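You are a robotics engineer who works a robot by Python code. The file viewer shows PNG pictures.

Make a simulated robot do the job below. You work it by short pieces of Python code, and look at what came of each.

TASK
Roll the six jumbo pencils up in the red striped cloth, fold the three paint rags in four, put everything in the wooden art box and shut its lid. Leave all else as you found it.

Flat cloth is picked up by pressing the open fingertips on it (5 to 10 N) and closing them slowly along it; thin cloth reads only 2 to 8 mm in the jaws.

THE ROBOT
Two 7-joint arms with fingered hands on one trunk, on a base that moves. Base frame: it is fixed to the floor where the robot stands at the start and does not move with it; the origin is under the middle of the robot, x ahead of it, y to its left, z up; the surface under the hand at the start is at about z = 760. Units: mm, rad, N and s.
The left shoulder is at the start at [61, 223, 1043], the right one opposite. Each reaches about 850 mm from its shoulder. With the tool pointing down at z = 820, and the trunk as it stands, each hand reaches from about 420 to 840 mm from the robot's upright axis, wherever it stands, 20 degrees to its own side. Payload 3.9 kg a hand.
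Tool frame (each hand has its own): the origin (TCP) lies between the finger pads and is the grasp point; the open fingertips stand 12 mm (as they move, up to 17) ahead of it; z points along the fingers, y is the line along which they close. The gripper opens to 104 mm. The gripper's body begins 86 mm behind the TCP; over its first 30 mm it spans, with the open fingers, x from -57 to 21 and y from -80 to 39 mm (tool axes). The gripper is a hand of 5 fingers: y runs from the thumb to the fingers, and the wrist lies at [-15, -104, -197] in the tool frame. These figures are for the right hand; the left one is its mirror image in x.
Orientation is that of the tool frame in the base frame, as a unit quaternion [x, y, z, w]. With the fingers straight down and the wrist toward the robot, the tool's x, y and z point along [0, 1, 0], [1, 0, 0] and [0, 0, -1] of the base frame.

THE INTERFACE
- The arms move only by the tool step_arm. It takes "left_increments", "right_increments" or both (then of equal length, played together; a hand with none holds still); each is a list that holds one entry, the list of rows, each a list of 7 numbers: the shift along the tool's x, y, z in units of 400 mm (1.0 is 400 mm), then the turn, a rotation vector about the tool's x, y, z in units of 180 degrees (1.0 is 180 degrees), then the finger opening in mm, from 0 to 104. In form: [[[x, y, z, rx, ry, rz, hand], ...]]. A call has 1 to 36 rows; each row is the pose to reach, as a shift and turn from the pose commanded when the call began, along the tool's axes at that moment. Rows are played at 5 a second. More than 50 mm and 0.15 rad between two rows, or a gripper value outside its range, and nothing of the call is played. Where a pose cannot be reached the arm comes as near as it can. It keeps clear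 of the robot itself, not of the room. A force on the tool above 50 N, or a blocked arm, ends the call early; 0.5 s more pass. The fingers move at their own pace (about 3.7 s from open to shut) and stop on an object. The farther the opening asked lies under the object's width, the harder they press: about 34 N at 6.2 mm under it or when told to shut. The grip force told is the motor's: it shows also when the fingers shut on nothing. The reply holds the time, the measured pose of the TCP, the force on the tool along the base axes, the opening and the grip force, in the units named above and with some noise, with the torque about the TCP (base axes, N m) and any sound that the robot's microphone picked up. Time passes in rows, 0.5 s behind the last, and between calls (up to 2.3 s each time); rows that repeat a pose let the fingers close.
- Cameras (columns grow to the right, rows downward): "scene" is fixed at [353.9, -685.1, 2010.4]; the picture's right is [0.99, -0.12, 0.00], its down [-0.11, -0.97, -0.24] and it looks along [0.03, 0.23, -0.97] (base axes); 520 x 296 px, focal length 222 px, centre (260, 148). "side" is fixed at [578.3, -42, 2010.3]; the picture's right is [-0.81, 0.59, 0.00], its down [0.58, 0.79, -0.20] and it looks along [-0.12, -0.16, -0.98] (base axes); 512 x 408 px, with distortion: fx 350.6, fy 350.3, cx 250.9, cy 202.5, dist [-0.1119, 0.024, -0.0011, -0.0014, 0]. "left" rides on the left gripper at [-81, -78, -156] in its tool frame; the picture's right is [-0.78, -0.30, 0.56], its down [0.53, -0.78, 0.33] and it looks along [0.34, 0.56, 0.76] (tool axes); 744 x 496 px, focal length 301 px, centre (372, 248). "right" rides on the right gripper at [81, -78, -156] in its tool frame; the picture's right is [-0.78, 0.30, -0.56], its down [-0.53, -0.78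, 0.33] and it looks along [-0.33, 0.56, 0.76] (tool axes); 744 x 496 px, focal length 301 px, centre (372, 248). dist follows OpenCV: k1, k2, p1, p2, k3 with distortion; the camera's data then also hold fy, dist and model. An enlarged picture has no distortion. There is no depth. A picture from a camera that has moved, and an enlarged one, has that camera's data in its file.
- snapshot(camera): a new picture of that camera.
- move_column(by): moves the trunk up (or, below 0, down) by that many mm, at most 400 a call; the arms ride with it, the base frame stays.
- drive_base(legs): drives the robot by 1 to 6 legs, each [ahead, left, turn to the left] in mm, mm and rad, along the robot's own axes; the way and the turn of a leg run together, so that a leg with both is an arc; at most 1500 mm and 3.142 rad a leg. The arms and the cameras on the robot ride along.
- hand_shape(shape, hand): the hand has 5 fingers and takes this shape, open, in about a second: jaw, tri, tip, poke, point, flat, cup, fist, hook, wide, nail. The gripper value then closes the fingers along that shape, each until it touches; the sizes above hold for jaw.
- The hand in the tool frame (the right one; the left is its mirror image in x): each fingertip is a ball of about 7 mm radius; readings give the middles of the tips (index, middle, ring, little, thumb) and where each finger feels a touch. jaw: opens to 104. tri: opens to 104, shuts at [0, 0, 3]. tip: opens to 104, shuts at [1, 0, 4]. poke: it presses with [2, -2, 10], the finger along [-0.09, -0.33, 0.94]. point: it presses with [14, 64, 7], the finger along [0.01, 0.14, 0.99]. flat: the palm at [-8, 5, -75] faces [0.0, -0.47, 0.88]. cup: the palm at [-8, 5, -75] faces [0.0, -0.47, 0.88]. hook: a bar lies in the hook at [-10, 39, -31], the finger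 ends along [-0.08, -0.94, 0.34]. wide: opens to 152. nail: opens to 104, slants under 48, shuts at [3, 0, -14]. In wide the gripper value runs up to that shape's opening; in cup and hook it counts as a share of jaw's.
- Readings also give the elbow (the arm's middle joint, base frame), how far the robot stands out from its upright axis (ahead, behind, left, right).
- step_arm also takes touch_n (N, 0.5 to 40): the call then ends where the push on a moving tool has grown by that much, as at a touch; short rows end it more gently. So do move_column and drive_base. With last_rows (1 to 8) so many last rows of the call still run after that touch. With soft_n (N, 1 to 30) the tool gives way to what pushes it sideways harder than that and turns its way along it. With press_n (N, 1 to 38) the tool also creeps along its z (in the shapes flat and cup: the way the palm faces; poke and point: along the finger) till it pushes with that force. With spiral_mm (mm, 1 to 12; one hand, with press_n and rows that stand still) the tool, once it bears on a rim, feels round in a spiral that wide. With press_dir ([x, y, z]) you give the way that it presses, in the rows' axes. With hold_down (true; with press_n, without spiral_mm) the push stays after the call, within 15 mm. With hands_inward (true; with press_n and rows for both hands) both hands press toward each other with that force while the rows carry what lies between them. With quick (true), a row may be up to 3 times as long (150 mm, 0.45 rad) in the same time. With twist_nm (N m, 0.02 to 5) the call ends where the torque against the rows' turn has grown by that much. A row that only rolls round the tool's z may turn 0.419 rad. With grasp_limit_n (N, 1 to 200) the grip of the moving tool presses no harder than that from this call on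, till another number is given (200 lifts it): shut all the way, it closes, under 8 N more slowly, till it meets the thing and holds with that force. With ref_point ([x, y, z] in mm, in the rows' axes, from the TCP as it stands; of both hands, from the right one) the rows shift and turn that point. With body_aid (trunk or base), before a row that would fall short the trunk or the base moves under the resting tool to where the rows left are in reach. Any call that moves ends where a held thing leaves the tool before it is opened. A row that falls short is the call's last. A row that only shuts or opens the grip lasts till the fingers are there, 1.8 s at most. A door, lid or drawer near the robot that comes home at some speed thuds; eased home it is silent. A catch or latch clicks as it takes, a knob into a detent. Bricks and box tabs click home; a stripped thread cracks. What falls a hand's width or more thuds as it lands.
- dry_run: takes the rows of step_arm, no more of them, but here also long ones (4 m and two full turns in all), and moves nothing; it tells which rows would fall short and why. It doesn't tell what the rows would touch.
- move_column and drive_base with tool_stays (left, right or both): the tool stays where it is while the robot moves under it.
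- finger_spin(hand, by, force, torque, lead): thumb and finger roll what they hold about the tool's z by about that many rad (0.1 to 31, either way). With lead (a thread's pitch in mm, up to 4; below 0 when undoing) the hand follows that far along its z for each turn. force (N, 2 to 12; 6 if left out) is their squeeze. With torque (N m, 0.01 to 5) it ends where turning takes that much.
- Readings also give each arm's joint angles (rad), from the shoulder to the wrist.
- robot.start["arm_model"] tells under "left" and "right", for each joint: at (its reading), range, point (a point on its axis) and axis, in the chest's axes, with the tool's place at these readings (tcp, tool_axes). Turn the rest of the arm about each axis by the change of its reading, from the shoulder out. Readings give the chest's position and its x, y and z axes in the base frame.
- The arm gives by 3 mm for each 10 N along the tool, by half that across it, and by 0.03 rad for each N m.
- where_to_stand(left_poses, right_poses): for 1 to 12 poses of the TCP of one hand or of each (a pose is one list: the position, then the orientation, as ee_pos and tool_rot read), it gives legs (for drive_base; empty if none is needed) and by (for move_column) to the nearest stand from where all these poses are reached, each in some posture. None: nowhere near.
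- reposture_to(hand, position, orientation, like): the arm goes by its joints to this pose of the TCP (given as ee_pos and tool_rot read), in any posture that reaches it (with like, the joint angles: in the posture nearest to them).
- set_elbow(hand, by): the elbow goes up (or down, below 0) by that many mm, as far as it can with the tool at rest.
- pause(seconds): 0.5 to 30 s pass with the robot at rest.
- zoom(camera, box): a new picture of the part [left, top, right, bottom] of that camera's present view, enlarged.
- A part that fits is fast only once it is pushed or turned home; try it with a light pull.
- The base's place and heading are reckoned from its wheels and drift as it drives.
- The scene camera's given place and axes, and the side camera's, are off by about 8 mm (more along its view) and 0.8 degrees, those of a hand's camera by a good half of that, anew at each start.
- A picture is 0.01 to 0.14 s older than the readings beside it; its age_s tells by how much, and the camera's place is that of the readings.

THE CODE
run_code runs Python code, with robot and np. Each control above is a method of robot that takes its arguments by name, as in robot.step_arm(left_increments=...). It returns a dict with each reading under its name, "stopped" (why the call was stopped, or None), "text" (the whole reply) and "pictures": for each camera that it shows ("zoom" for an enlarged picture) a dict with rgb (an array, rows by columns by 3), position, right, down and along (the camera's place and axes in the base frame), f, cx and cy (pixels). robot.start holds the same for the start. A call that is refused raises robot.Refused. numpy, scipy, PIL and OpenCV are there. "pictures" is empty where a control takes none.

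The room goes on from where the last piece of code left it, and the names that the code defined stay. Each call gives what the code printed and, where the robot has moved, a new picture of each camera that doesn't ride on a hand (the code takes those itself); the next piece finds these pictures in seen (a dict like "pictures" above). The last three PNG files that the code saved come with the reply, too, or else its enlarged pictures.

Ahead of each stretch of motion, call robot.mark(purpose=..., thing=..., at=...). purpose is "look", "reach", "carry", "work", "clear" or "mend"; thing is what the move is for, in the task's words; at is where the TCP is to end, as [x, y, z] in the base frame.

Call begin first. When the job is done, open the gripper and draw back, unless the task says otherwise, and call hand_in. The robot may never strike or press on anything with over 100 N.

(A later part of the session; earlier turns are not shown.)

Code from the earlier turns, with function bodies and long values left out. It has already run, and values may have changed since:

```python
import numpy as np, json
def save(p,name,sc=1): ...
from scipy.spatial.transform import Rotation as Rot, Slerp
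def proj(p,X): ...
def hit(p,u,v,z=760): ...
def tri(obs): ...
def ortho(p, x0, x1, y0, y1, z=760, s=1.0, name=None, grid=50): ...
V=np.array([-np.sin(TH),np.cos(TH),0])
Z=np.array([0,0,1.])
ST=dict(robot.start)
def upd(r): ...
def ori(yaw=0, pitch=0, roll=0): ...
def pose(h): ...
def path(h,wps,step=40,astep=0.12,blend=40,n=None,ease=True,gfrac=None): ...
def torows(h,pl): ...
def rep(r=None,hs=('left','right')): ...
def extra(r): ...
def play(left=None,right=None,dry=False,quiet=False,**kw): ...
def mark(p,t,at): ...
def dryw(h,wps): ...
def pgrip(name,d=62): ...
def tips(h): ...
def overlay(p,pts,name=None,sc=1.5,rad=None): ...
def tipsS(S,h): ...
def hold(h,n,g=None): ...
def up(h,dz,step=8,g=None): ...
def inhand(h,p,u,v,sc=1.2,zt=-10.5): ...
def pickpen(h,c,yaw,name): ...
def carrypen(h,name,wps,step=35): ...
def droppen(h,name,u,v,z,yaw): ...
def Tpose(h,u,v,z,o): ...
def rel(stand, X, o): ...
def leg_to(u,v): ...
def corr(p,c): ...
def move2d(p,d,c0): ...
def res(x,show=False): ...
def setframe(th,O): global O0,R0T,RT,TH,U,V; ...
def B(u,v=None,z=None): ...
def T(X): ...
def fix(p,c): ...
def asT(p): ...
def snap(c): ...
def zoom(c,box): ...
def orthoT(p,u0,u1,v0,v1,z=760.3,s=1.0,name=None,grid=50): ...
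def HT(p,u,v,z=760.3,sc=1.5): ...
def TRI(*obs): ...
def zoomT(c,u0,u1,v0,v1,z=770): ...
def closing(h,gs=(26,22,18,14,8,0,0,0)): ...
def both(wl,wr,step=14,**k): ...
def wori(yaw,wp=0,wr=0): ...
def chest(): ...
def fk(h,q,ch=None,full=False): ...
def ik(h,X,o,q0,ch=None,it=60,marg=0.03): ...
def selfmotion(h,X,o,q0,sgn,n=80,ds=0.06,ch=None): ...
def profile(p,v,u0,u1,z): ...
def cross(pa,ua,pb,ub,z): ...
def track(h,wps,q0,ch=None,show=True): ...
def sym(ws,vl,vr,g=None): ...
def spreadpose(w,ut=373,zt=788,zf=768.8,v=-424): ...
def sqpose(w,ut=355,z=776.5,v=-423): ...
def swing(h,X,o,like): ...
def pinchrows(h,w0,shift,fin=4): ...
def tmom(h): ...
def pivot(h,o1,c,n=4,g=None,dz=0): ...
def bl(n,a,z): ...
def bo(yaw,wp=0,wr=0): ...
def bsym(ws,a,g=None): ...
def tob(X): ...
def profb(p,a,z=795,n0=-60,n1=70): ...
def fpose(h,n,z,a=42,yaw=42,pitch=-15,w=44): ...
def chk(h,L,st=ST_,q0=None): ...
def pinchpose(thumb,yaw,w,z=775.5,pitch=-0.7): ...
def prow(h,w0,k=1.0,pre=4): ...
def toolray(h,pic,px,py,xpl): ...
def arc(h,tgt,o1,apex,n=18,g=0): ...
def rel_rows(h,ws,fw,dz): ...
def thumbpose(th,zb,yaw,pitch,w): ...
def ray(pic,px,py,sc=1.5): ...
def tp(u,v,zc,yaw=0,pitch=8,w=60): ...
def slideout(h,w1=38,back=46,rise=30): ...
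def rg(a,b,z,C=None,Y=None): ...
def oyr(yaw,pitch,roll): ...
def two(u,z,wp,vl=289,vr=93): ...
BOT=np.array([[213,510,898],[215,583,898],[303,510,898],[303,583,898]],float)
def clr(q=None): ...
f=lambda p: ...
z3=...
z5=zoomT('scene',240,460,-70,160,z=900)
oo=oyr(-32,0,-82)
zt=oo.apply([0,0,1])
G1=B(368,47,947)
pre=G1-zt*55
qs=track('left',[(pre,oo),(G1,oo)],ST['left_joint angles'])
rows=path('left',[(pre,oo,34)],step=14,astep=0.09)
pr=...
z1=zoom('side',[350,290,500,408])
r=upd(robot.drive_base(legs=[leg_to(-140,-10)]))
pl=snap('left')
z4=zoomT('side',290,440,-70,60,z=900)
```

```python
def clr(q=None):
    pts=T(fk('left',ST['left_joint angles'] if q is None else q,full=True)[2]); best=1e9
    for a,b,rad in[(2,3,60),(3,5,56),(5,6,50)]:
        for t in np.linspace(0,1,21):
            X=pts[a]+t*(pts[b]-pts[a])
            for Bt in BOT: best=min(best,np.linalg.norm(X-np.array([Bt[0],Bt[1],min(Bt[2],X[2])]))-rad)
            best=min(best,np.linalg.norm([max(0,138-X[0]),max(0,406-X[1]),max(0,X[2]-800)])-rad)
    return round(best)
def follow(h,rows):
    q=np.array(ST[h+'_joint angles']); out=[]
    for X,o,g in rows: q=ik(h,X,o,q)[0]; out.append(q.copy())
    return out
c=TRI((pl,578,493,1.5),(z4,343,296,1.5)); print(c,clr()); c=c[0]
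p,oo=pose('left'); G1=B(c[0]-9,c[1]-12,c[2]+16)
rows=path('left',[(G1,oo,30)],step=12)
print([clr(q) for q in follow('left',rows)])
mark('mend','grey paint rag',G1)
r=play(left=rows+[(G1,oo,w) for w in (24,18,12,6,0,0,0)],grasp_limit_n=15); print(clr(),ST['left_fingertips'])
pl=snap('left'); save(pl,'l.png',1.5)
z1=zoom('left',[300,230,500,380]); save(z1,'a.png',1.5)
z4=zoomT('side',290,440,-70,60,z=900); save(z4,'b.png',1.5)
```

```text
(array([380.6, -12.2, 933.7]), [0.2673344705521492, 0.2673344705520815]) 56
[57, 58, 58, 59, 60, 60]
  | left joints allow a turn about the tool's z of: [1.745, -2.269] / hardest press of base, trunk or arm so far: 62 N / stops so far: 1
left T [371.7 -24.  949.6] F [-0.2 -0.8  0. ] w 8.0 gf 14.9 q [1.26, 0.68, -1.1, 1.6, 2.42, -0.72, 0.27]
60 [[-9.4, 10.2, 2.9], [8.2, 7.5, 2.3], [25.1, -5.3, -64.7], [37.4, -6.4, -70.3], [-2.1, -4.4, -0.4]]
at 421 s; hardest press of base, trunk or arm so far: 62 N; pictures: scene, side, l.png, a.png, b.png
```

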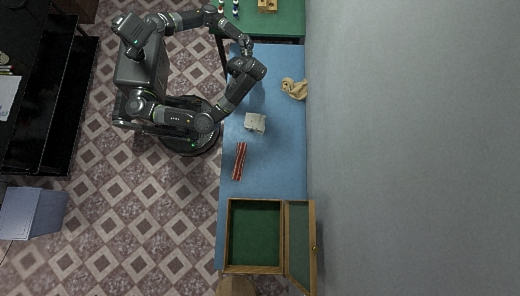

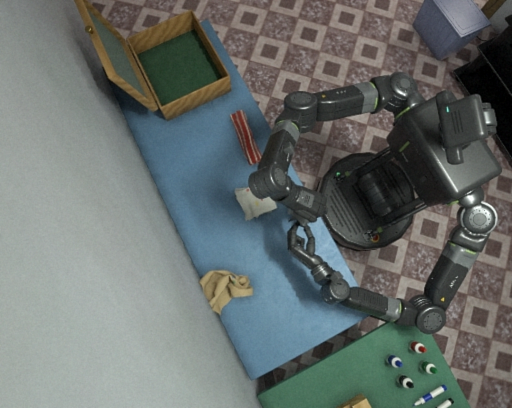

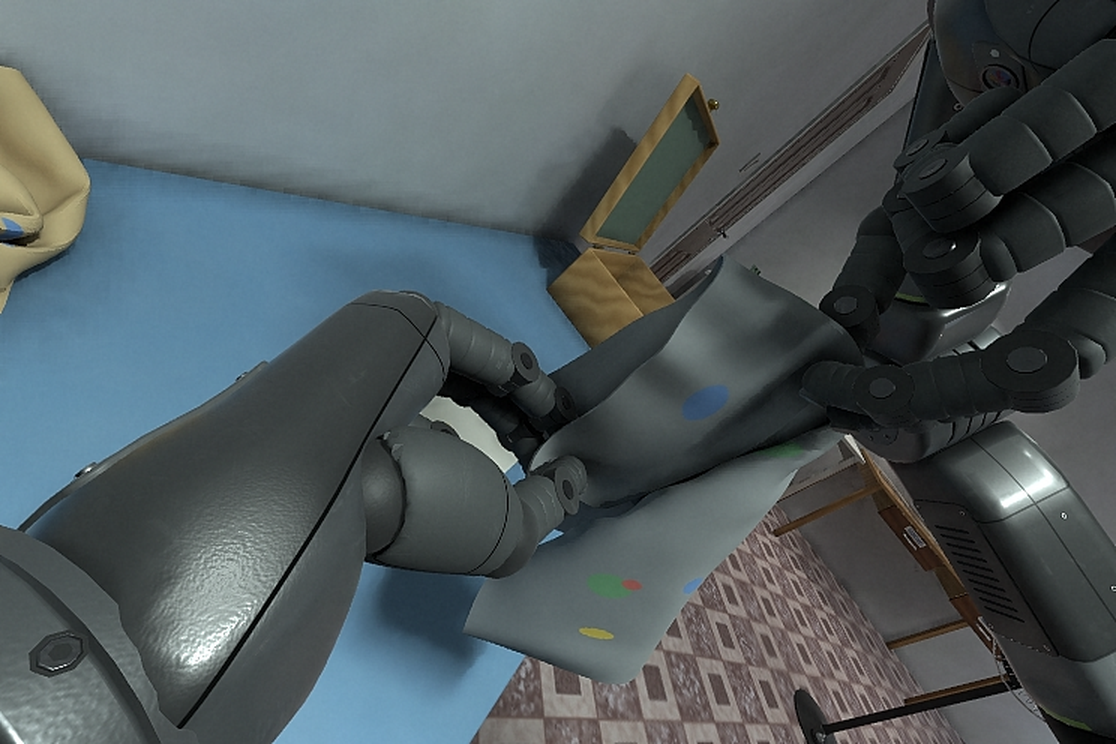

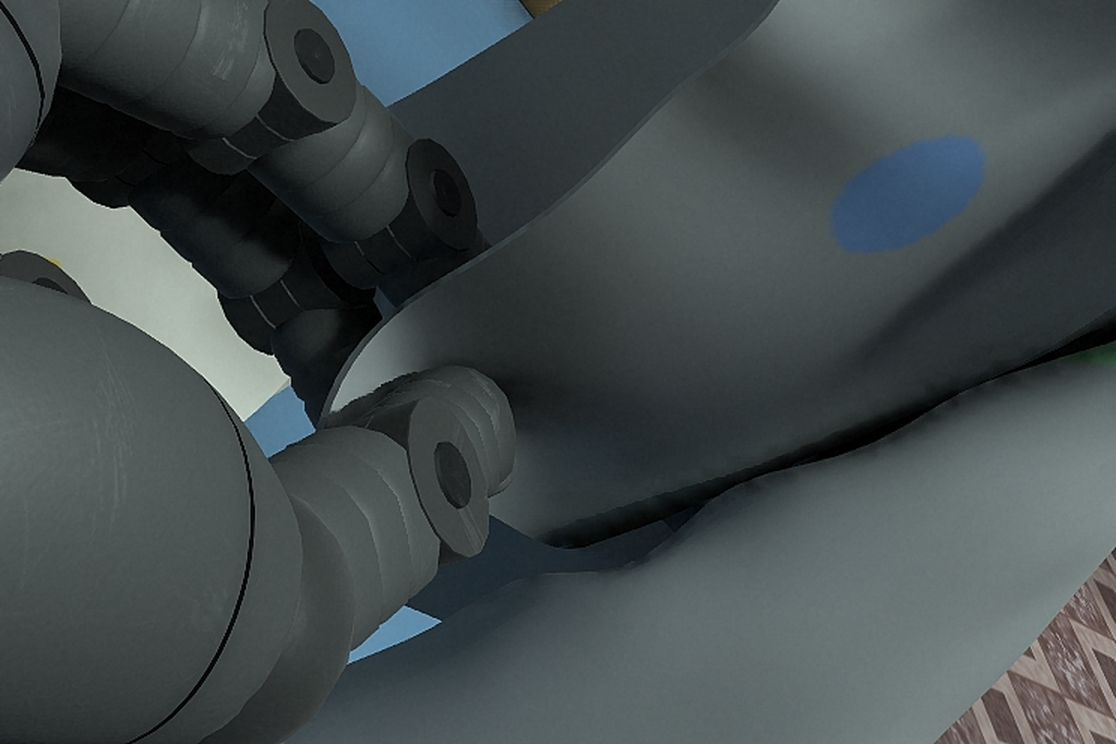

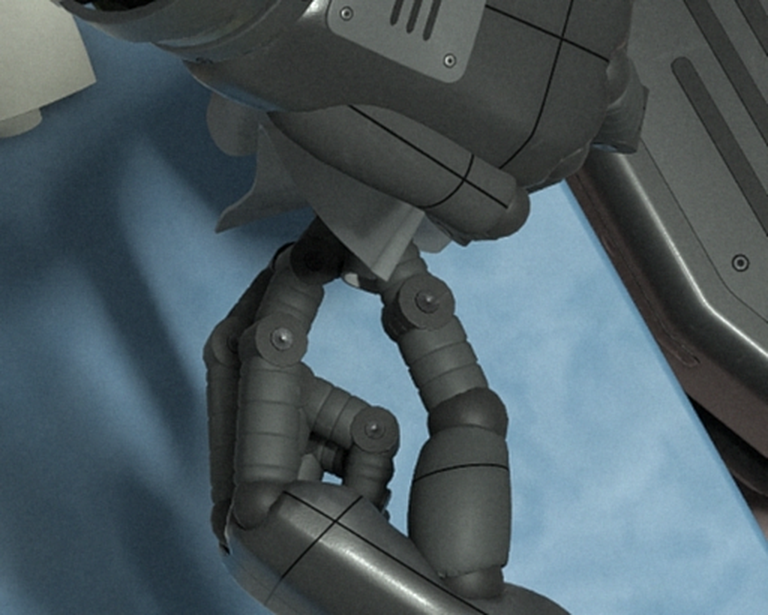

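```python
d1=both([(B(385,45,1000),oyr(-28,0,-72),0),(B(385,55,1075),oyr(-15,0,-50),0)],[(B(368,-48,1032),ori(112,8),0)],step=14,astep=0.08,blend=30)
print(len(d1['left']),max(np.linalg.norm(a[0]-b[0]) for a,b in zip(d1['left'],d1['right'])),[clr(q) for q in follow('left',d1['left'])])
track('left',[(B(385,55,1075),oyr(-15,0,-50)),(B(400,55,1115),oyr(-5,0,-22))],ST['left_joint angles'])
track('right',[(B(368,-48,1032),ori(112,8)),(B(385,-110,1000),ori(60,0,15)),(B(400,-100,885),oyr(0,0,62))],ST['right_joint angles'])
mark('mend','grey paint rag',B(400,-100,885))
r=play(**d1,dry=True)
if 'every row' in r['text']:
    r=play(**d1); print(clr())
    pR,oR=pose('right')
    r=play(right=[(pR,oR,w) for w in (14,20,26)]+[(pR+Z*4,oR,32)],quiet=True)
    d2=both([(B(400,55,1115),oyr(-5,0,-22),0)],[(B(378,-95,1030),ori(85,4,4),40),(B(395,-120,960),oyr(35,0,35),44),(B(400,-100,885),oyr(0,0,62),44)],step=20,astep=0.12,blend=40)
    r=play(**d2,dry=True)
    if 'every row' in r['text']:
        r=play(**d2); print(clr())
    pl=snap('left'); pr=snap('right'); save(pl,'l.png',1.5); save(pr,'r.png',1.5)
    z4=zoomT('side',300,500,-80,140,z=900); save(z4,'b.png',1.5)
```

```text
14 112.90261290156221 [59, 56, 55, 56, 58, 61, 65, 75, 88, 103, 118, 133, 145, 150]
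   left [1.87, 0.88, -1.25, 1.78, 1.85, -0.93, 0.98] err 0 0.0 elbow [ 146.2  452.4 1074.6] wrist [ 325.7  237.3 1190.2]
   left [2.16, 0.63, -1.33, 1.65, 1.58, -1.38, 1.14] err 0 0.0 elbow [ 175.4  390.7 1157. ] wrist [ 303.6  151.7 1292.2]
   right [1.85, 0.41, -1.17, 1.22, 2.21, -1.61, -0.96] err 0 0.0 elbow [ 228.9 -348.8 1083.1] wrist [ 430.9 -163.8 1212.8]
   right [1.83, 0.69, -1.25, 1.51, 1.96, -1.35, -0.09] err 0 0.0 elbow [ 186.8 -428.2 1073.4] wrist [ 389.5 -233.4 1186.7]
   right [1.34, 1.04, -1.32, 1.97, 1.24, -0.36, 1.37] err 0 0.0 elbow [  93.2 -506.7  976.3] wrist [ 295.5 -281.4  964.4]
DRY every row is in reach
left fingertips at the last pose, as now bent (base frame): [[393.0, -5.0, 1080.0], [393.0, 10.0, 1068.0], [410.0, 70.0, 1099.0], [412.0, 81.0, 1093.0], [383.0, 7.0, 1077.0]]
right fingertips at the last pose, as now bent (base frame): [[345.0, -82.0, 1031.0], [362.0, -80.0, 1030.0], [383.0, -99.0, 1096.0], [395.0, -97.0, 1101.0], [353.0, -93.0, 1032.0]]
  | left joints allow a turn about the tool's z of: [2.269, -2.269] / right joints allow a turn about the tool's z of: [4.014, -0.698] / hardest press of base, trunk or arm so far: 62 N / stops so far: 1
left T [ 384.    53.5 1074.1] F [-1.9 -4.5 -1.7] w 1.9 gf 15.0 q [1.94, 0.9, -1.35, 1.78, 1.91, -0.88, 0.95]
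right T [ 367.6  -46.9 1033.7] F [1.  2.5 2.5] w 8.8 gf 14.9 q [1.79, 0.38, -1.05, 1.23, 2.12, -1.66, -0.92]
151
DRY every row is in reach
left fingertips at the last pose, as now bent (base frame): [[410.0, -7.0, 1115.0], [407.0, 12.0, 1111.0], [409.0, 53.0, 1167.0], [410.0, 66.0, 1166.0], [399.0, 3.0, 1116.0]]
right fingertips at the last pose, as now bent (base frame): [[404.0, -144.0, 891.0], [403.0, -153.0, 876.0], [364.0, -207.0, 889.0], [362.0, -218.0, 883.0], [357.0, -142.0, 884.0]]
  | left joints allow a turn about the tool's z of: [2.269, -1.745] / right joints allow a turn about the tool's z of: [2.967, -0.175] / hardest press of base, trunk or arm so far: 62 N / stops so far: 1
left T [ 399.8   55.3 1115. ] F [-0.5 -0.5  0.6] w 2.1 gf 14.6 q [2.27, 0.66, -1.49, 1.66, 1.66, -1.28, 1.13]
right T [ 400.7 -100.4  885.9] F [-1.3 -2.9  0.8] w 43.7 gf 0.0 q [1.3, 1.02, -1.28, 1.97, 1.22, -0.39, 1.37]
250
at 434 s; hardest press of base, trunk or arm so far: 62 N; pictures: scene, side, l.png, r.png, b.png
```

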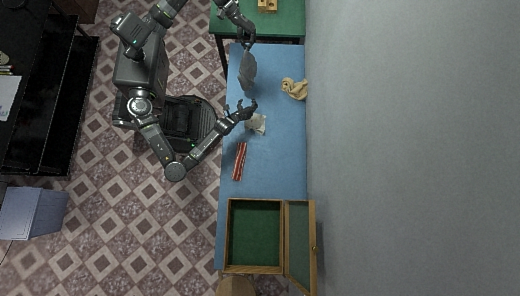

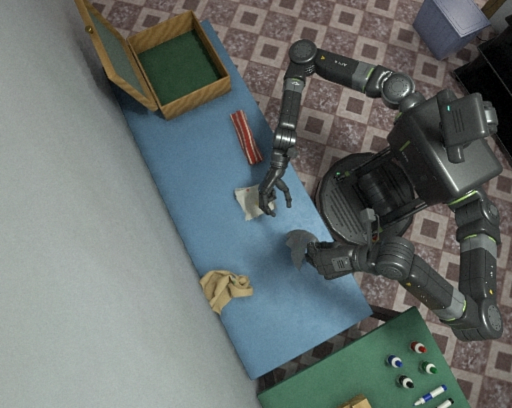

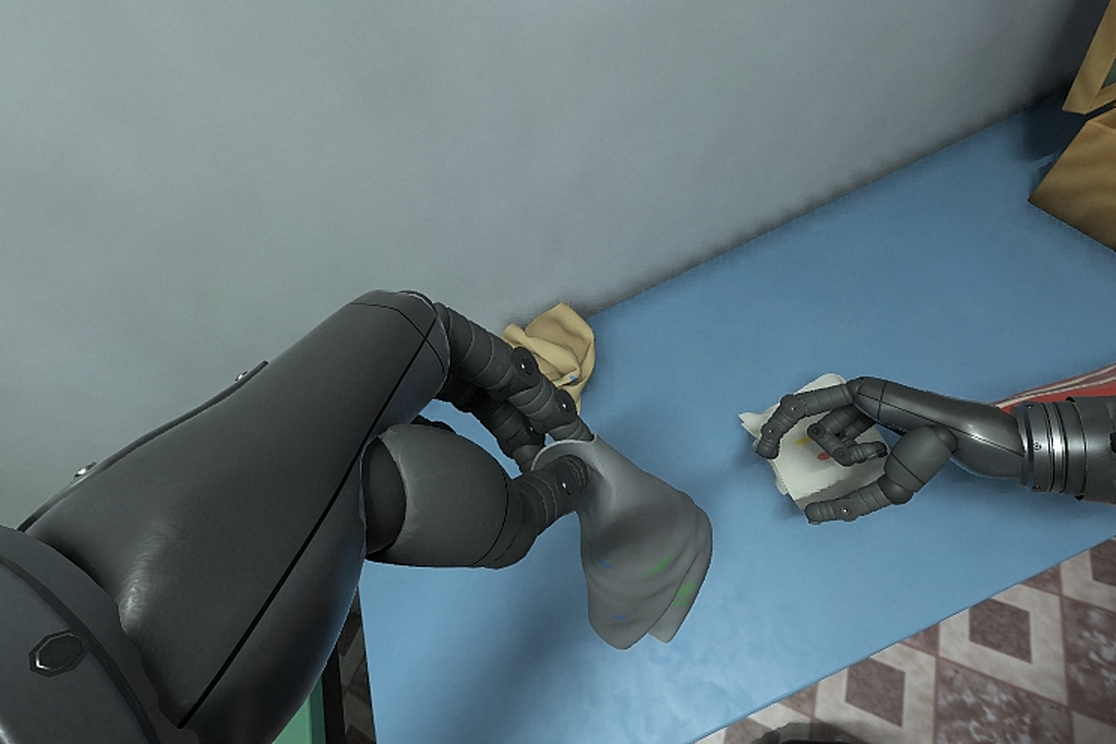

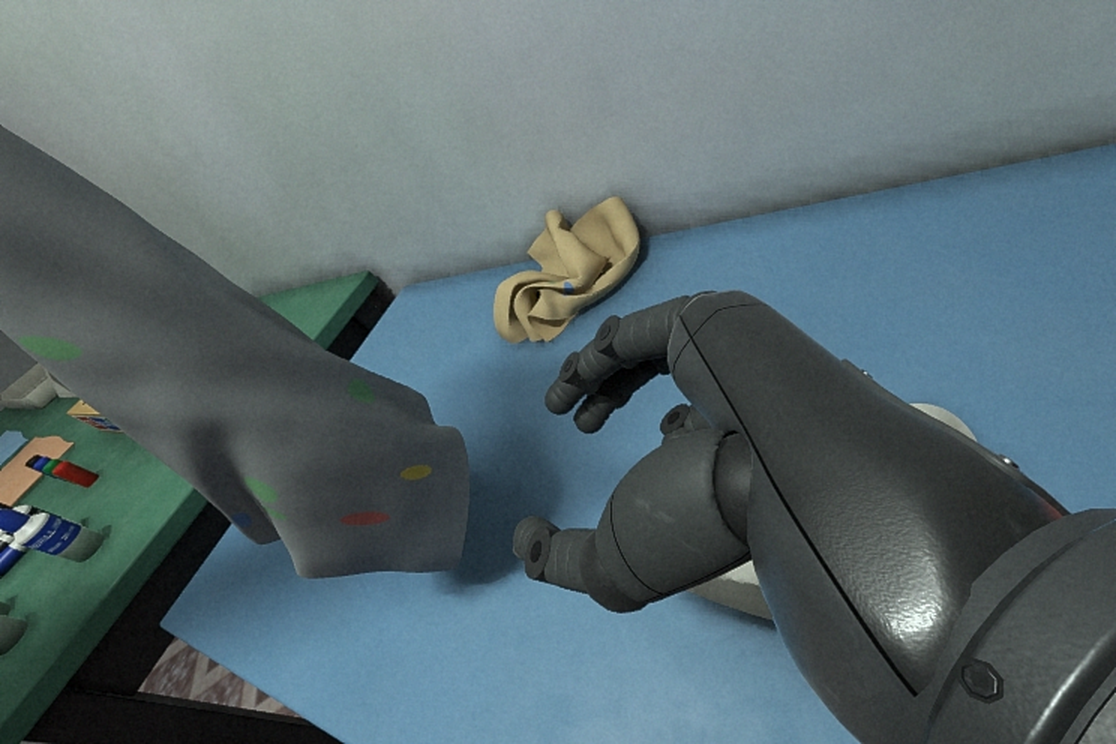

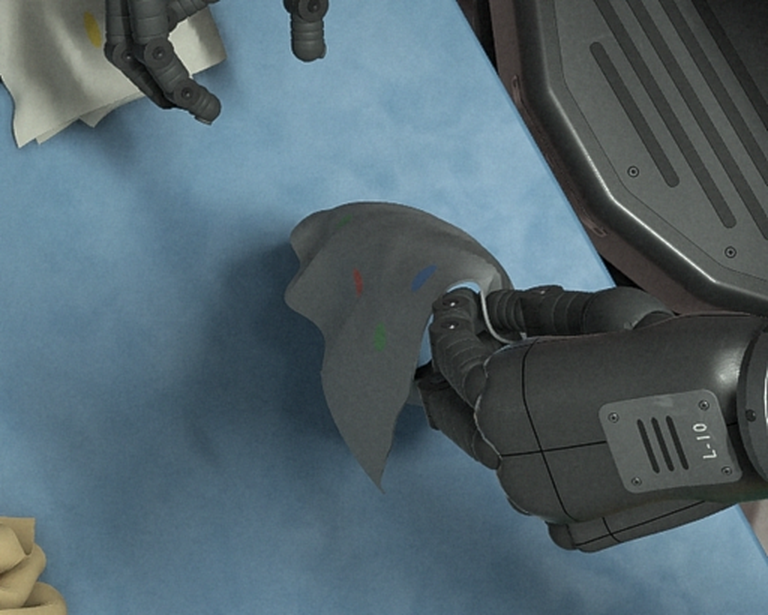

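```python
z4=zoomT('side',300,500,-60,160,z=900); save(z4,'a.png',1.5)
z5=zoomT('scene',280,520,-80,260,z=940); save(z5,'b.png',1.5)
pr=snap('right'); save(pr,'r.png',1.5)
for yw,rl,X in[(-5,20,(400,55,1105)),(-5,35,(400,55,1105)),(-40,20,(400,55,1105)),(-90,0,(360,55,1105)),(-130,-10,(330,55,1105)),(60,-20,(400,80,1105))]:
    o1=oyr(yw,0,rl); sl=Slerp([0,1],Rot.concatenate([pose('left')[1],o1])); print(yw,rl,end='')
    q=track('left',[(B(*X),sl(t)) for t in(.33,.66)],ST['left_joint angles'],show=False)[-1]; track('left',[(B(*X),o1)],q)
```

```text
-5 20   left [2.46, 0.28, -1.73, 1.5, 1.52, -1.63, 0.93] err 0 0.0 elbow [ 168.   284.3 1251. ] wrist [ 291.3   11.  1295.5]
-5 35   left [2.53, 0.14, -1.87, 1.46, 1.51, -1.68, 0.85] err 0 0.0 elbow [ 159.7  238.7 1270.8] wrist [ 287.2  -36.3 1275.2]
-40 20   left [2.24, 0.49, -1.43, 1.64, 1.47, -1.47, 0.38] err 0 0.0 elbow [ 184.5  346.8 1190.1] wrist [ 285.7   81.3 1295.5]
-90 0   left [2.05, 0.5, -1.21, 1.32, 2.11, -1.58, -0.54] err 0 0.0 elbow [ 204.   351.2 1141.3] wrist [ 375.   159.5 1302.2]
-130 -10   left [2.28, 0.26, -1.74, 0.94, 2.7, -1.93, -1.28] err 0 0.0 elbow [ 202.6  275.5 1204.7] wrist [ 434.7  103.5 1296.6]
60 -20   left [2.57, 0.33, -1.88, 1.62, 1.63, -1.7, 2.27] err 0 0.0 elbow [ 141.4  301.1 1273.1] wrist [ 277.2   30.4 1285.2]
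at 435 s; hardest press of base, trunk or arm so far: 62 N; pictures: a.png, b.png, r.png
```

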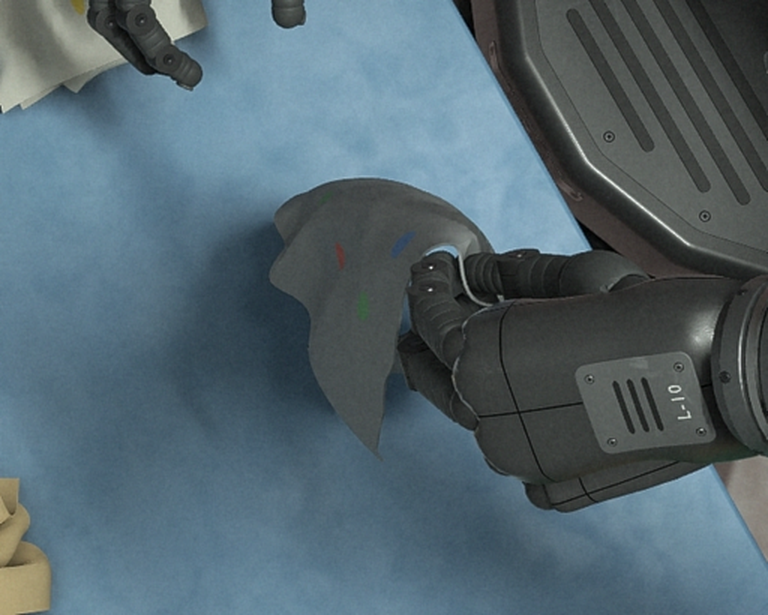

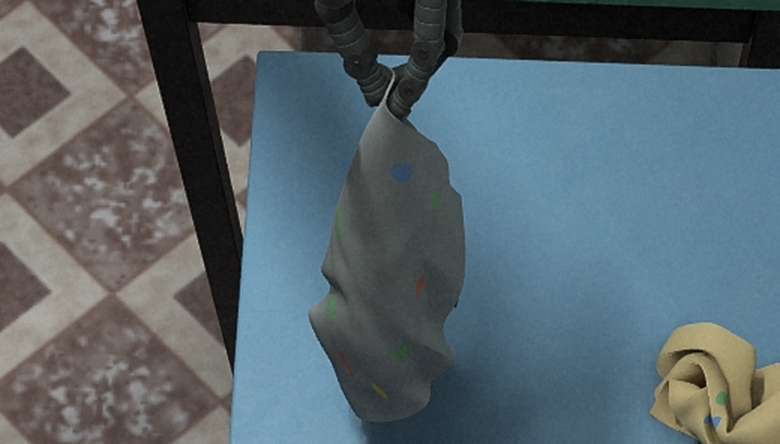

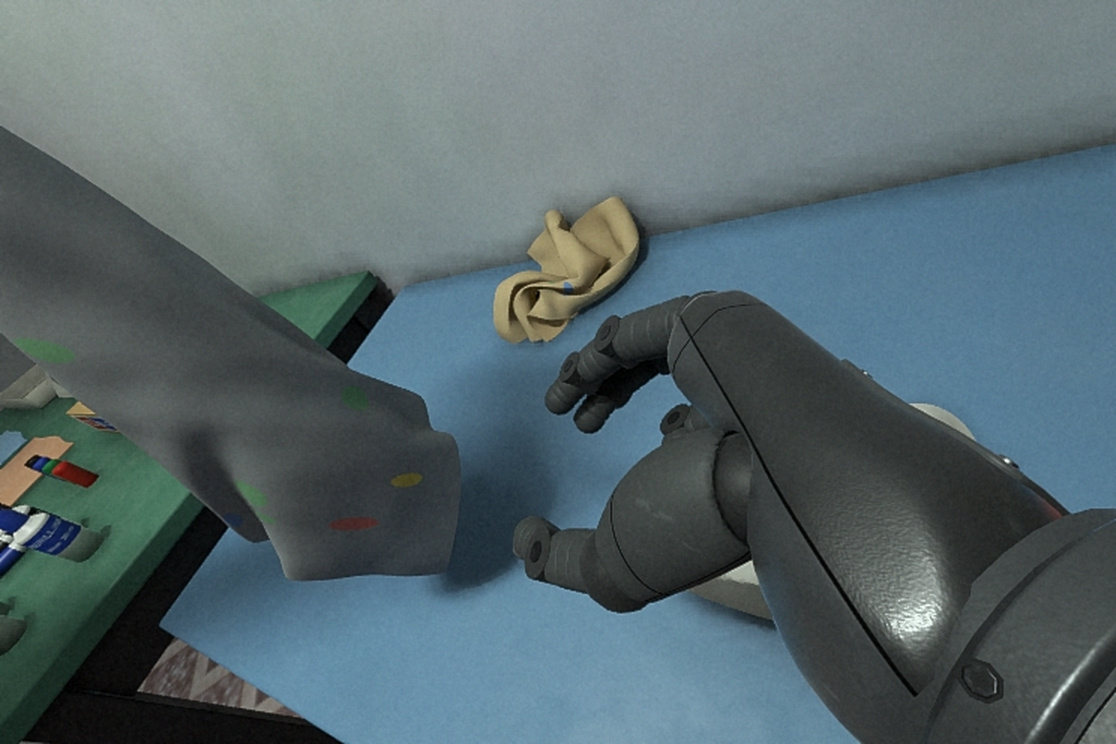

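```python
c=TRI((z4,381,459,1.5),(z5,457,307,1.5)); print(c)
oL=oyr(-112,0,-16); XL=B(340,60,1105); oR=oyr(36,0,78); XR=B(420,-85,890)
track('left',[(B(370,58,1110),oyr(-60,0,-19)),(XL,oL)],ST['left_joint angles']); track('right',[(XR,oR)],ST['right_joint angles'])
d=both([(XL,oL,0)],[(XR,oR,40)],step=12,astep=0.09); print(len(d['left']))
mark('mend','grey paint rag',XR)
r=play(**d,dry=True)
if 'every row' in r['text']:
    r=play(**d); print(clr())
    pr=snap('right'); save(pr,'r.png',1.5)
    z4=zoomT('side',280,480,-100,120,z=900); save(z4,'a.png',1.5)
    z5=zoomT('scene',260,500,-100,240,z=940); save(z5,'b.png',1.5)
```

```text
(array([430.3, 119.2, 785.3]), [8.554507420903905, 8.554507420903922])
   left [2.03, 0.55, -1.21, 1.31, 2.08, -1.51, 0.0] err 0 0.0 elbow [ 199.4  365.8 1131.9] wrist [ 385.6  187.9 1291.6]
   left [2.19, 0.31, -1.57, 0.94, 2.57, -1.88, -0.93] err 0 0.0 elbow [ 211.1  292.3 1180. ] wrist [ 442.9  131.2 1290.4]
   right [1.09, 0.53, -0.71, 1.16, 2.2, -1.25, 0.1] err 0 0.0 elbow [ 161.4 -388.4  881.2] wrist [ 450.7 -305.1  916.3]
23
DRY every row is in reach
left fingertips at the last pose, as now bent (base frame): [[331.0, 15.0, 1104.0], [350.0, 12.0, 1102.0], [383.0, 1.0, 1162.0], [394.0, -4.0, 1162.0], [343.0, 23.0, 1105.0]]
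right fingertips at the last pose, as now bent (base frame): [[425.0, -118.0, 897.0], [426.0, -121.0, 880.0], [423.0, -192.0, 876.0], [426.0, -200.0, 867.0], [374.0, -147.0, 889.0]]
  | left joints allow a turn about the tool's z of: [0.175, -3.316] / right joints allow a turn about the tool's z of: [1.92, -1.047] / hardest press of base, trunk or arm so far: 62 N / stops so far: 1
left T [ 340.7   58.9 1105.4] F [ 1.2  0.2 -0.5] w 2.1 gf 14.7 q [2.0, 0.28, -1.14, 0.94, 2.26, -2.01, -0.78]
right T [419.7 -85.4 889.2] F [-1.9 -2.8 -0.3] w 40.7 gf 0.0 q [1.18, 0.61, -0.94, 1.18, 2.4, -1.14, 0.02]
267
at 441 s; hardest press of base, trunk or arm so far: 62 N; pictures: scene, side, r.png, a.png, b.png
```

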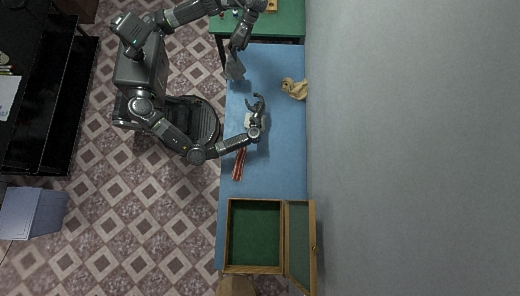

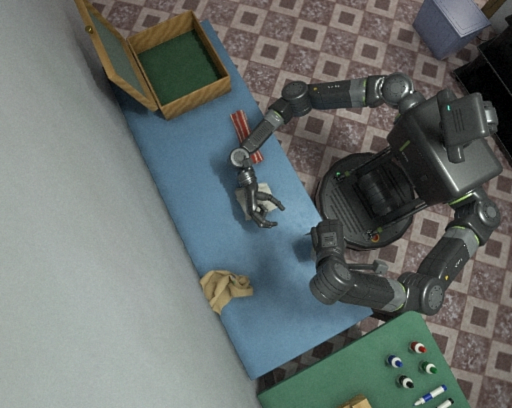

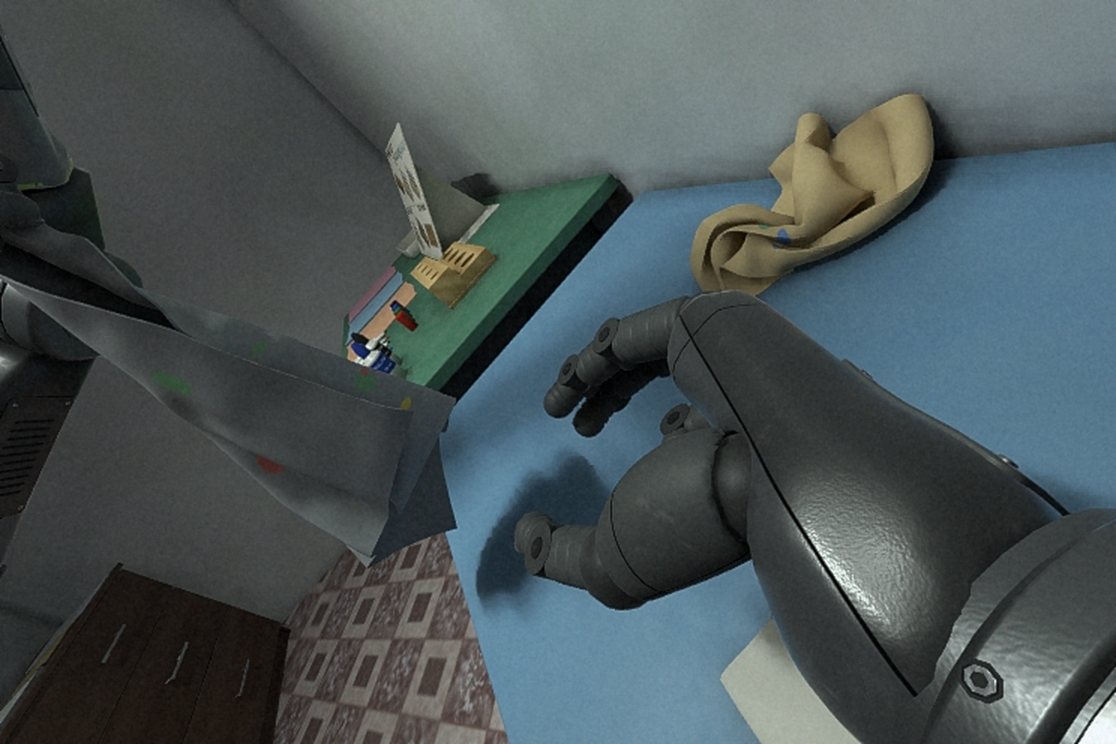

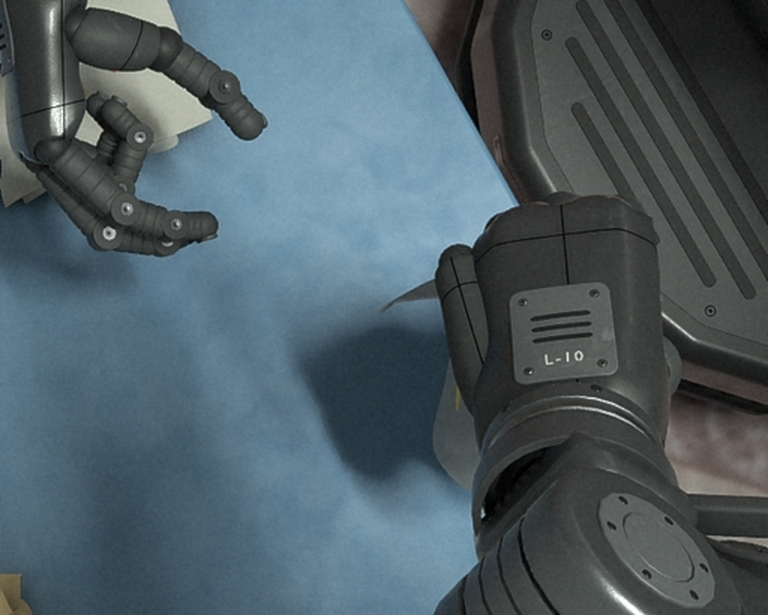

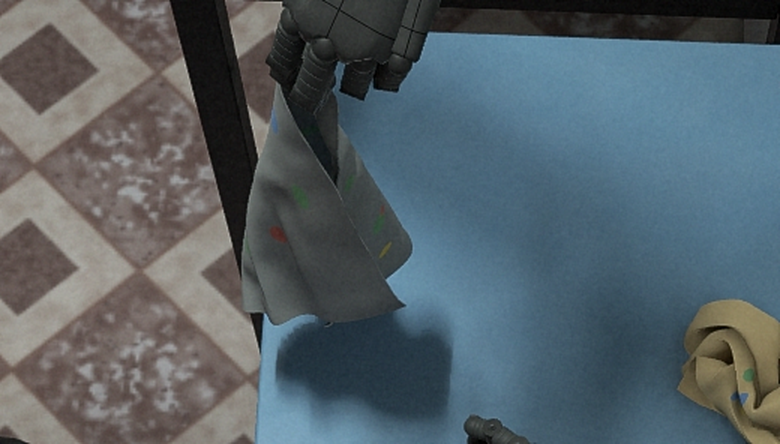

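```python
print('FR',TRI((pr,412,412,1.5),(z5,406,306,1.5),(z4,381,311,1.5)))
print('green',TRI((pr,172,382,1.5),(z5,300,195,1.5)),'red',TRI((pr,268,465,1.5),(z5,278,233,1.5)))
pr=snap('right'); z1=zoom('right',[160,200,420,400]); save(z1,'r.png',1.5)
z4=zoomT('side',330,450,-40,80,z=880); save(z4,'a.png',1.5)
z5=zoomT('scene',290,450,-40,120,z=880); save(z5,'b.png',1.5)
```

```text
FR (array([384.3,  15. , 916.9]), [3.9483523291347407, 3.2899921377256462, 1.1690632113338768])
green (array([ 321.6,   37. , 1012.6]), [0.9528740044943835, 0.952874004494396]) red (array([299.5,  50.2, 949.1]), [0.5568591686836291, 0.5568591686836426])
at 441 s; hardest press of base, trunk or arm so far: 62 N; pictures: r.png, a.png, b.png
```

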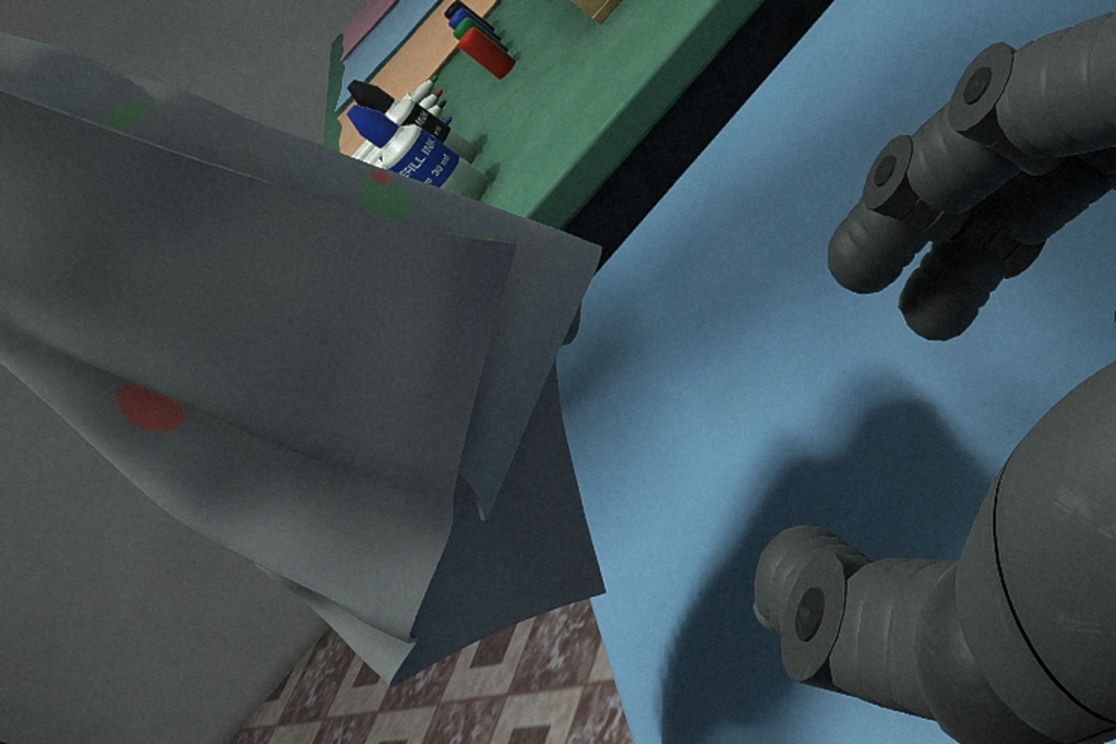

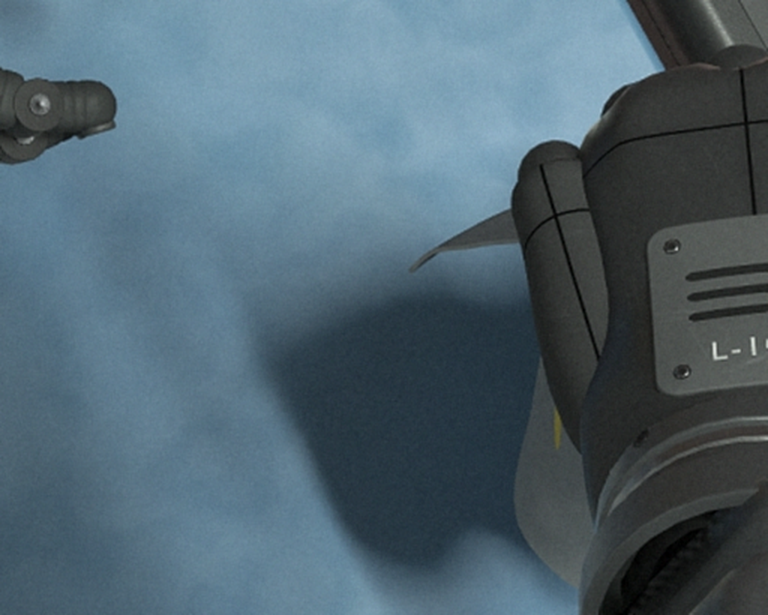

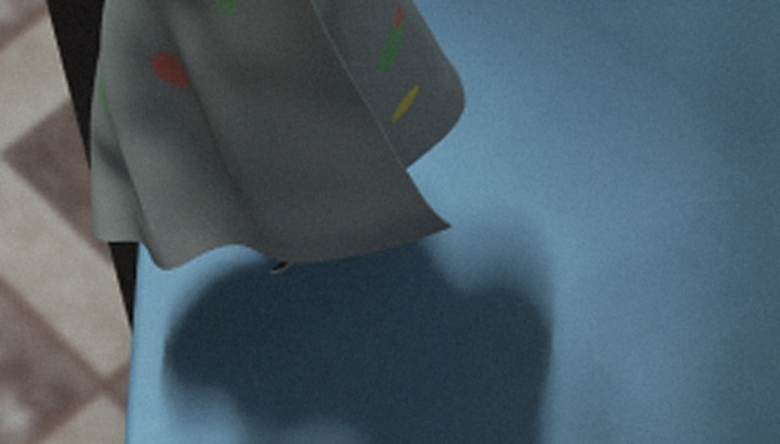

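```python
c=TRI((z1,516,243,1.5),(z5,451,226,1.5),(z4,411,270,1.5)); print(c); c=c[0]
oR=oyr(58,0,78); zt=oR.apply([0,0,1]); G2=B(c[0]-17,c[1]+3,c[2]+8); pre=G2-zt*50
track('right',[(pre,oR),(G2,oR)],ST['right_joint angles'])
rows=path('right',[(pre,oR,38),(G2,oR,38)],step=13,astep=0.08,blend=15)
mark('mend','grey paint rag',G2)
r=play(right=rows,dry=True)
if 'every row' in r['text']:
    r=play(right=rows)
    pr=snap('right'); z1=zoom('right',[220,200,480,400]); save(z1,'r.png',1.5)
    z4=zoomT('side',330,450,-40,80,z=880); save(z4,'a.png',1.5)
    z5=zoomT('scene',290,450,-40,120,z=880); save(z5,'b.png',1.5)
```

```text
(array([387.7,  16.1, 918.3]), [1.115925953736795, 0.5851923525295751, 0.7098543454633555])
   right [1.39, 0.18, -0.83, 0.69, 2.24, -1.62, -0.03] err 0 0.0 elbow [ 231.9 -281.5  945.2] wrist [ 523.1 -199.3  963.1]
   right [1.24, 0.25, -0.8, 1.02, 2.19, -1.47, 0.1] err 0 0.0 elbow [ 211.2 -301.7  904.1] wrist [ 481.5 -173.4  952.7]
DRY every row is in reach
right fingertips at the last pose, as now bent (base frame): [[381.0, -1.0, 935.0], [384.0, -4.0, 917.0], [409.0, -69.0, 914.0], [415.0, -76.0, 904.0], [348.0, -45.0, 926.0]]
  | right joints allow a turn about the tool's z of: [1.745, -0.873] / hardest press of base, trunk or arm so far: 62 N / stops so far: 1
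right T [370.9  19.2 927.1] F [-2.2 -2.6 -1.2] w 39.1 gf 0.0 q [1.33, 0.31, -1.02, 1.03, 2.4, -1.38, 0.03]
at 444 s; hardest press of base, trunk or arm so far: 62 N; pictures: scene, side, r.png, a.png, b.png
```

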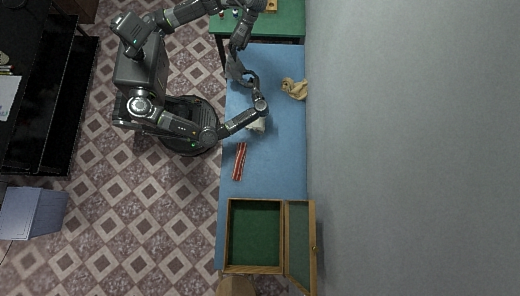

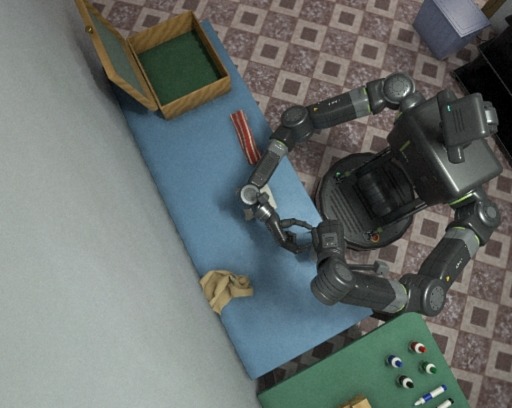

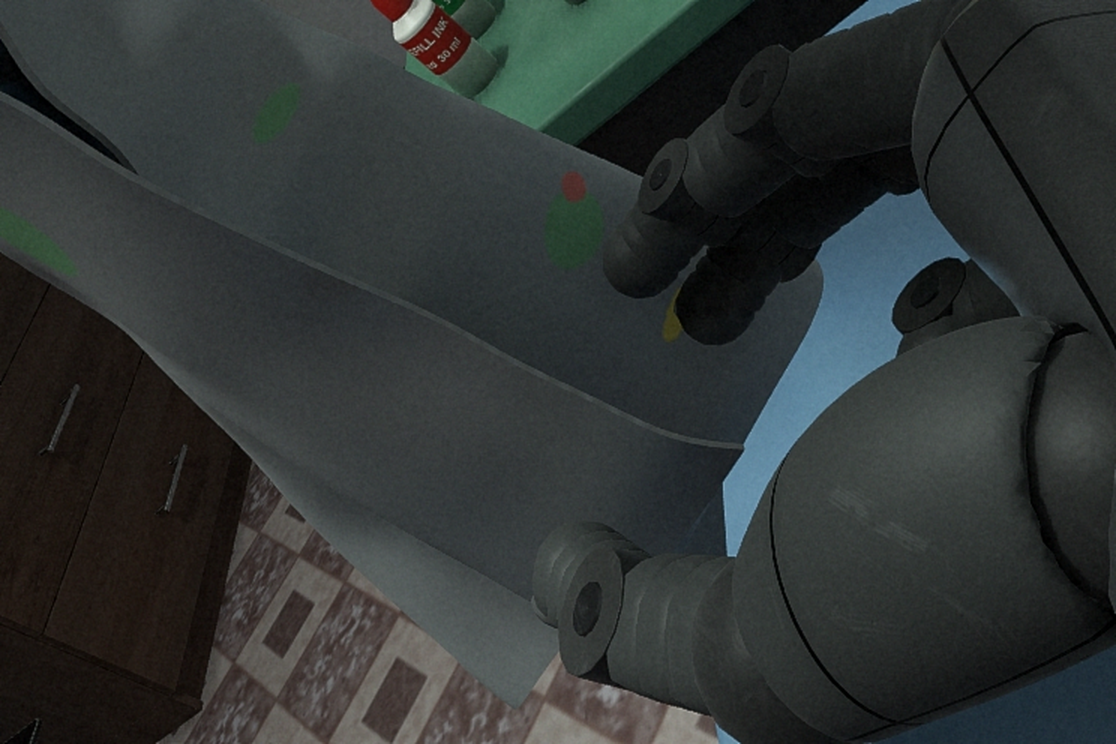

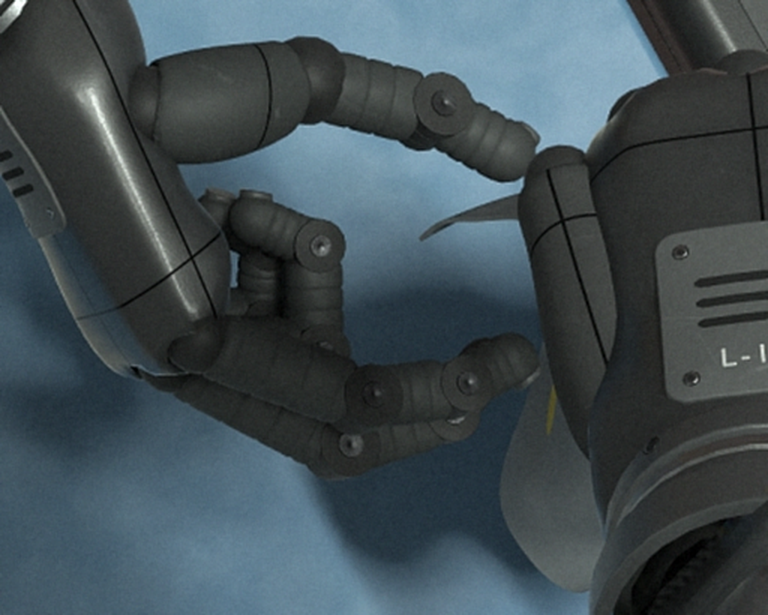

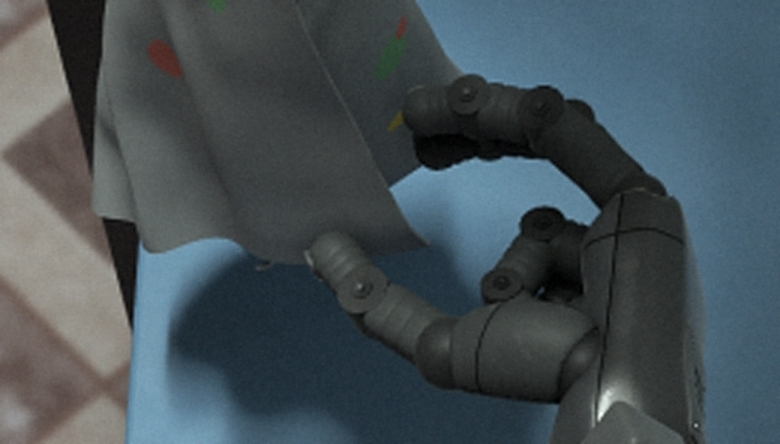

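```python
r=play(right=closing('right',(32,26,20,14,8,0,0,0)),grasp_limit_n=15); print(ST['right_fingertips'])
z1=zoom('right',[220,200,480,400]); save(z1,'r.png',1.5)
def hsph(h,X,o,w=10):
    s=1 if h=='right' else -1
    L=[(0,-w/2-8,0,10),(0,w/2+8,0,18),(0,w/2+28,-25,20),(0,-w/2-22,-25,13),(0,w/2+35,-50,22),(-35,25,-55,22),(0,-50,-70,22),(-15,10,-90,40),(-15,-35,-125,42),(-15,-70,-160,42),(-15,-104,-197,58),(81,-78,-156,27),(45,-85,-165,12)]
    return np.array([[*(X+o.apply([s*a,b,c])),r_] for a,b,c,r_ in L])
def asph(h,q):
    pts=fk(h,q,full=True)[2]; return np.array([[*(pts[3]+t*(pts[5]-pts[3])),50] for t in np.linspace(0,1,7)])
def gaps(d):
    qs={h:follow(h,d[h]) for h in d}; out=[]
    for i in range(len(d['left'])):
        A=np.vstack([hsph('left',*d['left'][i]),asph('left',qs['left'][i])]); C=np.vstack([hsph('right',*d['right'][i]),asph('right',qs['right'][i])])
        out.append(round((np.linalg.norm(A[:,None,:3]-C[None,:,:3],axis=2)-A[:,None,3]-C[None,:,3]).min()))
    return out
UL,UR=243,455
def cur(v,z,pt): return (B(UL,v,z),oyr(86,pt,-12),0),(B(UR,v,z),oyr(94,pt,6),0)
k=[cur(135,1020,0),cur(95,960,4),cur(20,885,4),cur(0,865,0),cur(60,840,-12),cur(115,790,-20)]
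track('left',[(B(300,90,1080),oyr(-10,0,-16)),(B(270,110,1050),oyr(40,0,-14))]+[a[:2] for a,b in k],ST['left_joint angles'])
track('right',[(B(430,40,990),oyr(72,0,50))]+[b[:2] for a,b in k],ST['right_joint angles']);
```

```text
| right joints allow a turn about the tool's z of: [1.745, -0.873] / hardest press of base, trunk or arm so far: 62 N / stops so far: 1
right T [370.3  19.1 926.8] F [-2.2 -2.5 -1.1] w 4.6 gf 15.2 q [1.33, 0.31, -1.02, 1.03, 2.4, -1.38, 0.03]
[[7.6, 8.8, 2.8], [-9.5, 5.1, 1.6], [-24.9, -3.4, -65.4], [-37.5, -6.2, -69.4], [1.1, -2.5, -0.5]]
   left [2.2, 0.85, -1.33, 2.05, 1.64, -1.42, 1.21] err 0 0.0 elbow [ 129.4  445.1 1150.8] wrist [ 209.1  176.1 1265.4]
   left [2.58, 0.64, -1.72, 2.21, 1.67, -1.7, 2.25] err 0 0.0 elbow [ 110.2  391.  1248.1] wrist [ 150.    90.8 1237.8]
   left [2.86, 0.3, -2.14, 2.09, 2.12, -1.67, 2.87] err 0 0.0 elbow [  74.5  294.1 1325.8] wrist [ 180.2   34.8 1209.8]
   left [2.83, 0.02, -2.23, 2.07, 2.17, -1.48, 2.97] err 0 0.0 elbow [  88.4  201.6 1329.9] wrist [ 179.3  -18.2 1142.1]
   left [2.8, -0.37, -2.32, 1.9, 2.35, -1.25, 2.97] err 2 0.01 elbow [  84.2   79.5 1300.1] wrist [ 181.4  -91.6 1069.7]
   left [2.76, -0.37, -2.33, 1.88, 2.36, -1.19, 2.97] err 7 0.03 elbow [  94.9   79.6 1293.1] wrist [ 188.   -94.5 1063.1]
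   left [2.84, -0.31, -2.52, 2.16, 2.33, -0.73, 2.97] err 0 0.0 elbow [  78.8  101.8 1313.7] wrist [ 183.1    1.4 1047.4]
   left [2.55, 0.19, -2.54, 2.17, 1.91, -0.89, 2.97] err 28 0.13 elbow [ 160.9  262.5 1267.2] wrist [ 229.9   86.8 1030.1]
   right [1.82, -0.17, -0.95, 0.06, 2.01, -1.84, -0.5] err 13 0.01 elbow [ 241.6 -163.2 1082.7] wrist [ 539.5 -112.4 1105.2]
   right [2.02, -0.37, -1.23, 0.06, 1.99, -1.61, -1.03] err 24 0.03 elbow [ 209.2  -98.3 1133. ] wrist [ 481.6   11.2 1208.4]
   right [1.89, -0.34, -0.39, 0.06, 1.16, -1.61, -1.15] err 6 0.01 elbow [ 223.8 -117.7 1108.1] wrist [ 506.8  -16.7 1147.9]
   right [1.76, -0.23, -0.28, 0.06, 1.0, -1.65, -1.32] err 25 0.06 elbow [ 240.6 -154.1 1069.3] wrist [ 535.7  -84.9 1071.9]
   right [1.73, -0.23, -0.16, 0.06, 0.82, -1.66, -1.34] err 27 0.07 elbow [ 242.1 -158.5 1062.7] wrist [ 537.6  -91.4 1058.7]
   right [1.74, -0.37, -1.03, 0.06, 1.47, -1.55, -1.18] err 8 0.02 elbow [ 223.3 -101.7 1054.5] wrist [ 506.6    5.9 1051.8]
   right [1.67, -0.37, -1.4, 0.06, 1.66, -1.45, -1.07] err 43 0.06 elbow [ 220.9  -97.7 1027.1] wrist [ 502.7   11.5 1005. ]
at 448 s; hardest press of base, trunk or arm so far: 62 N; pictures: scene, side, r.png
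```

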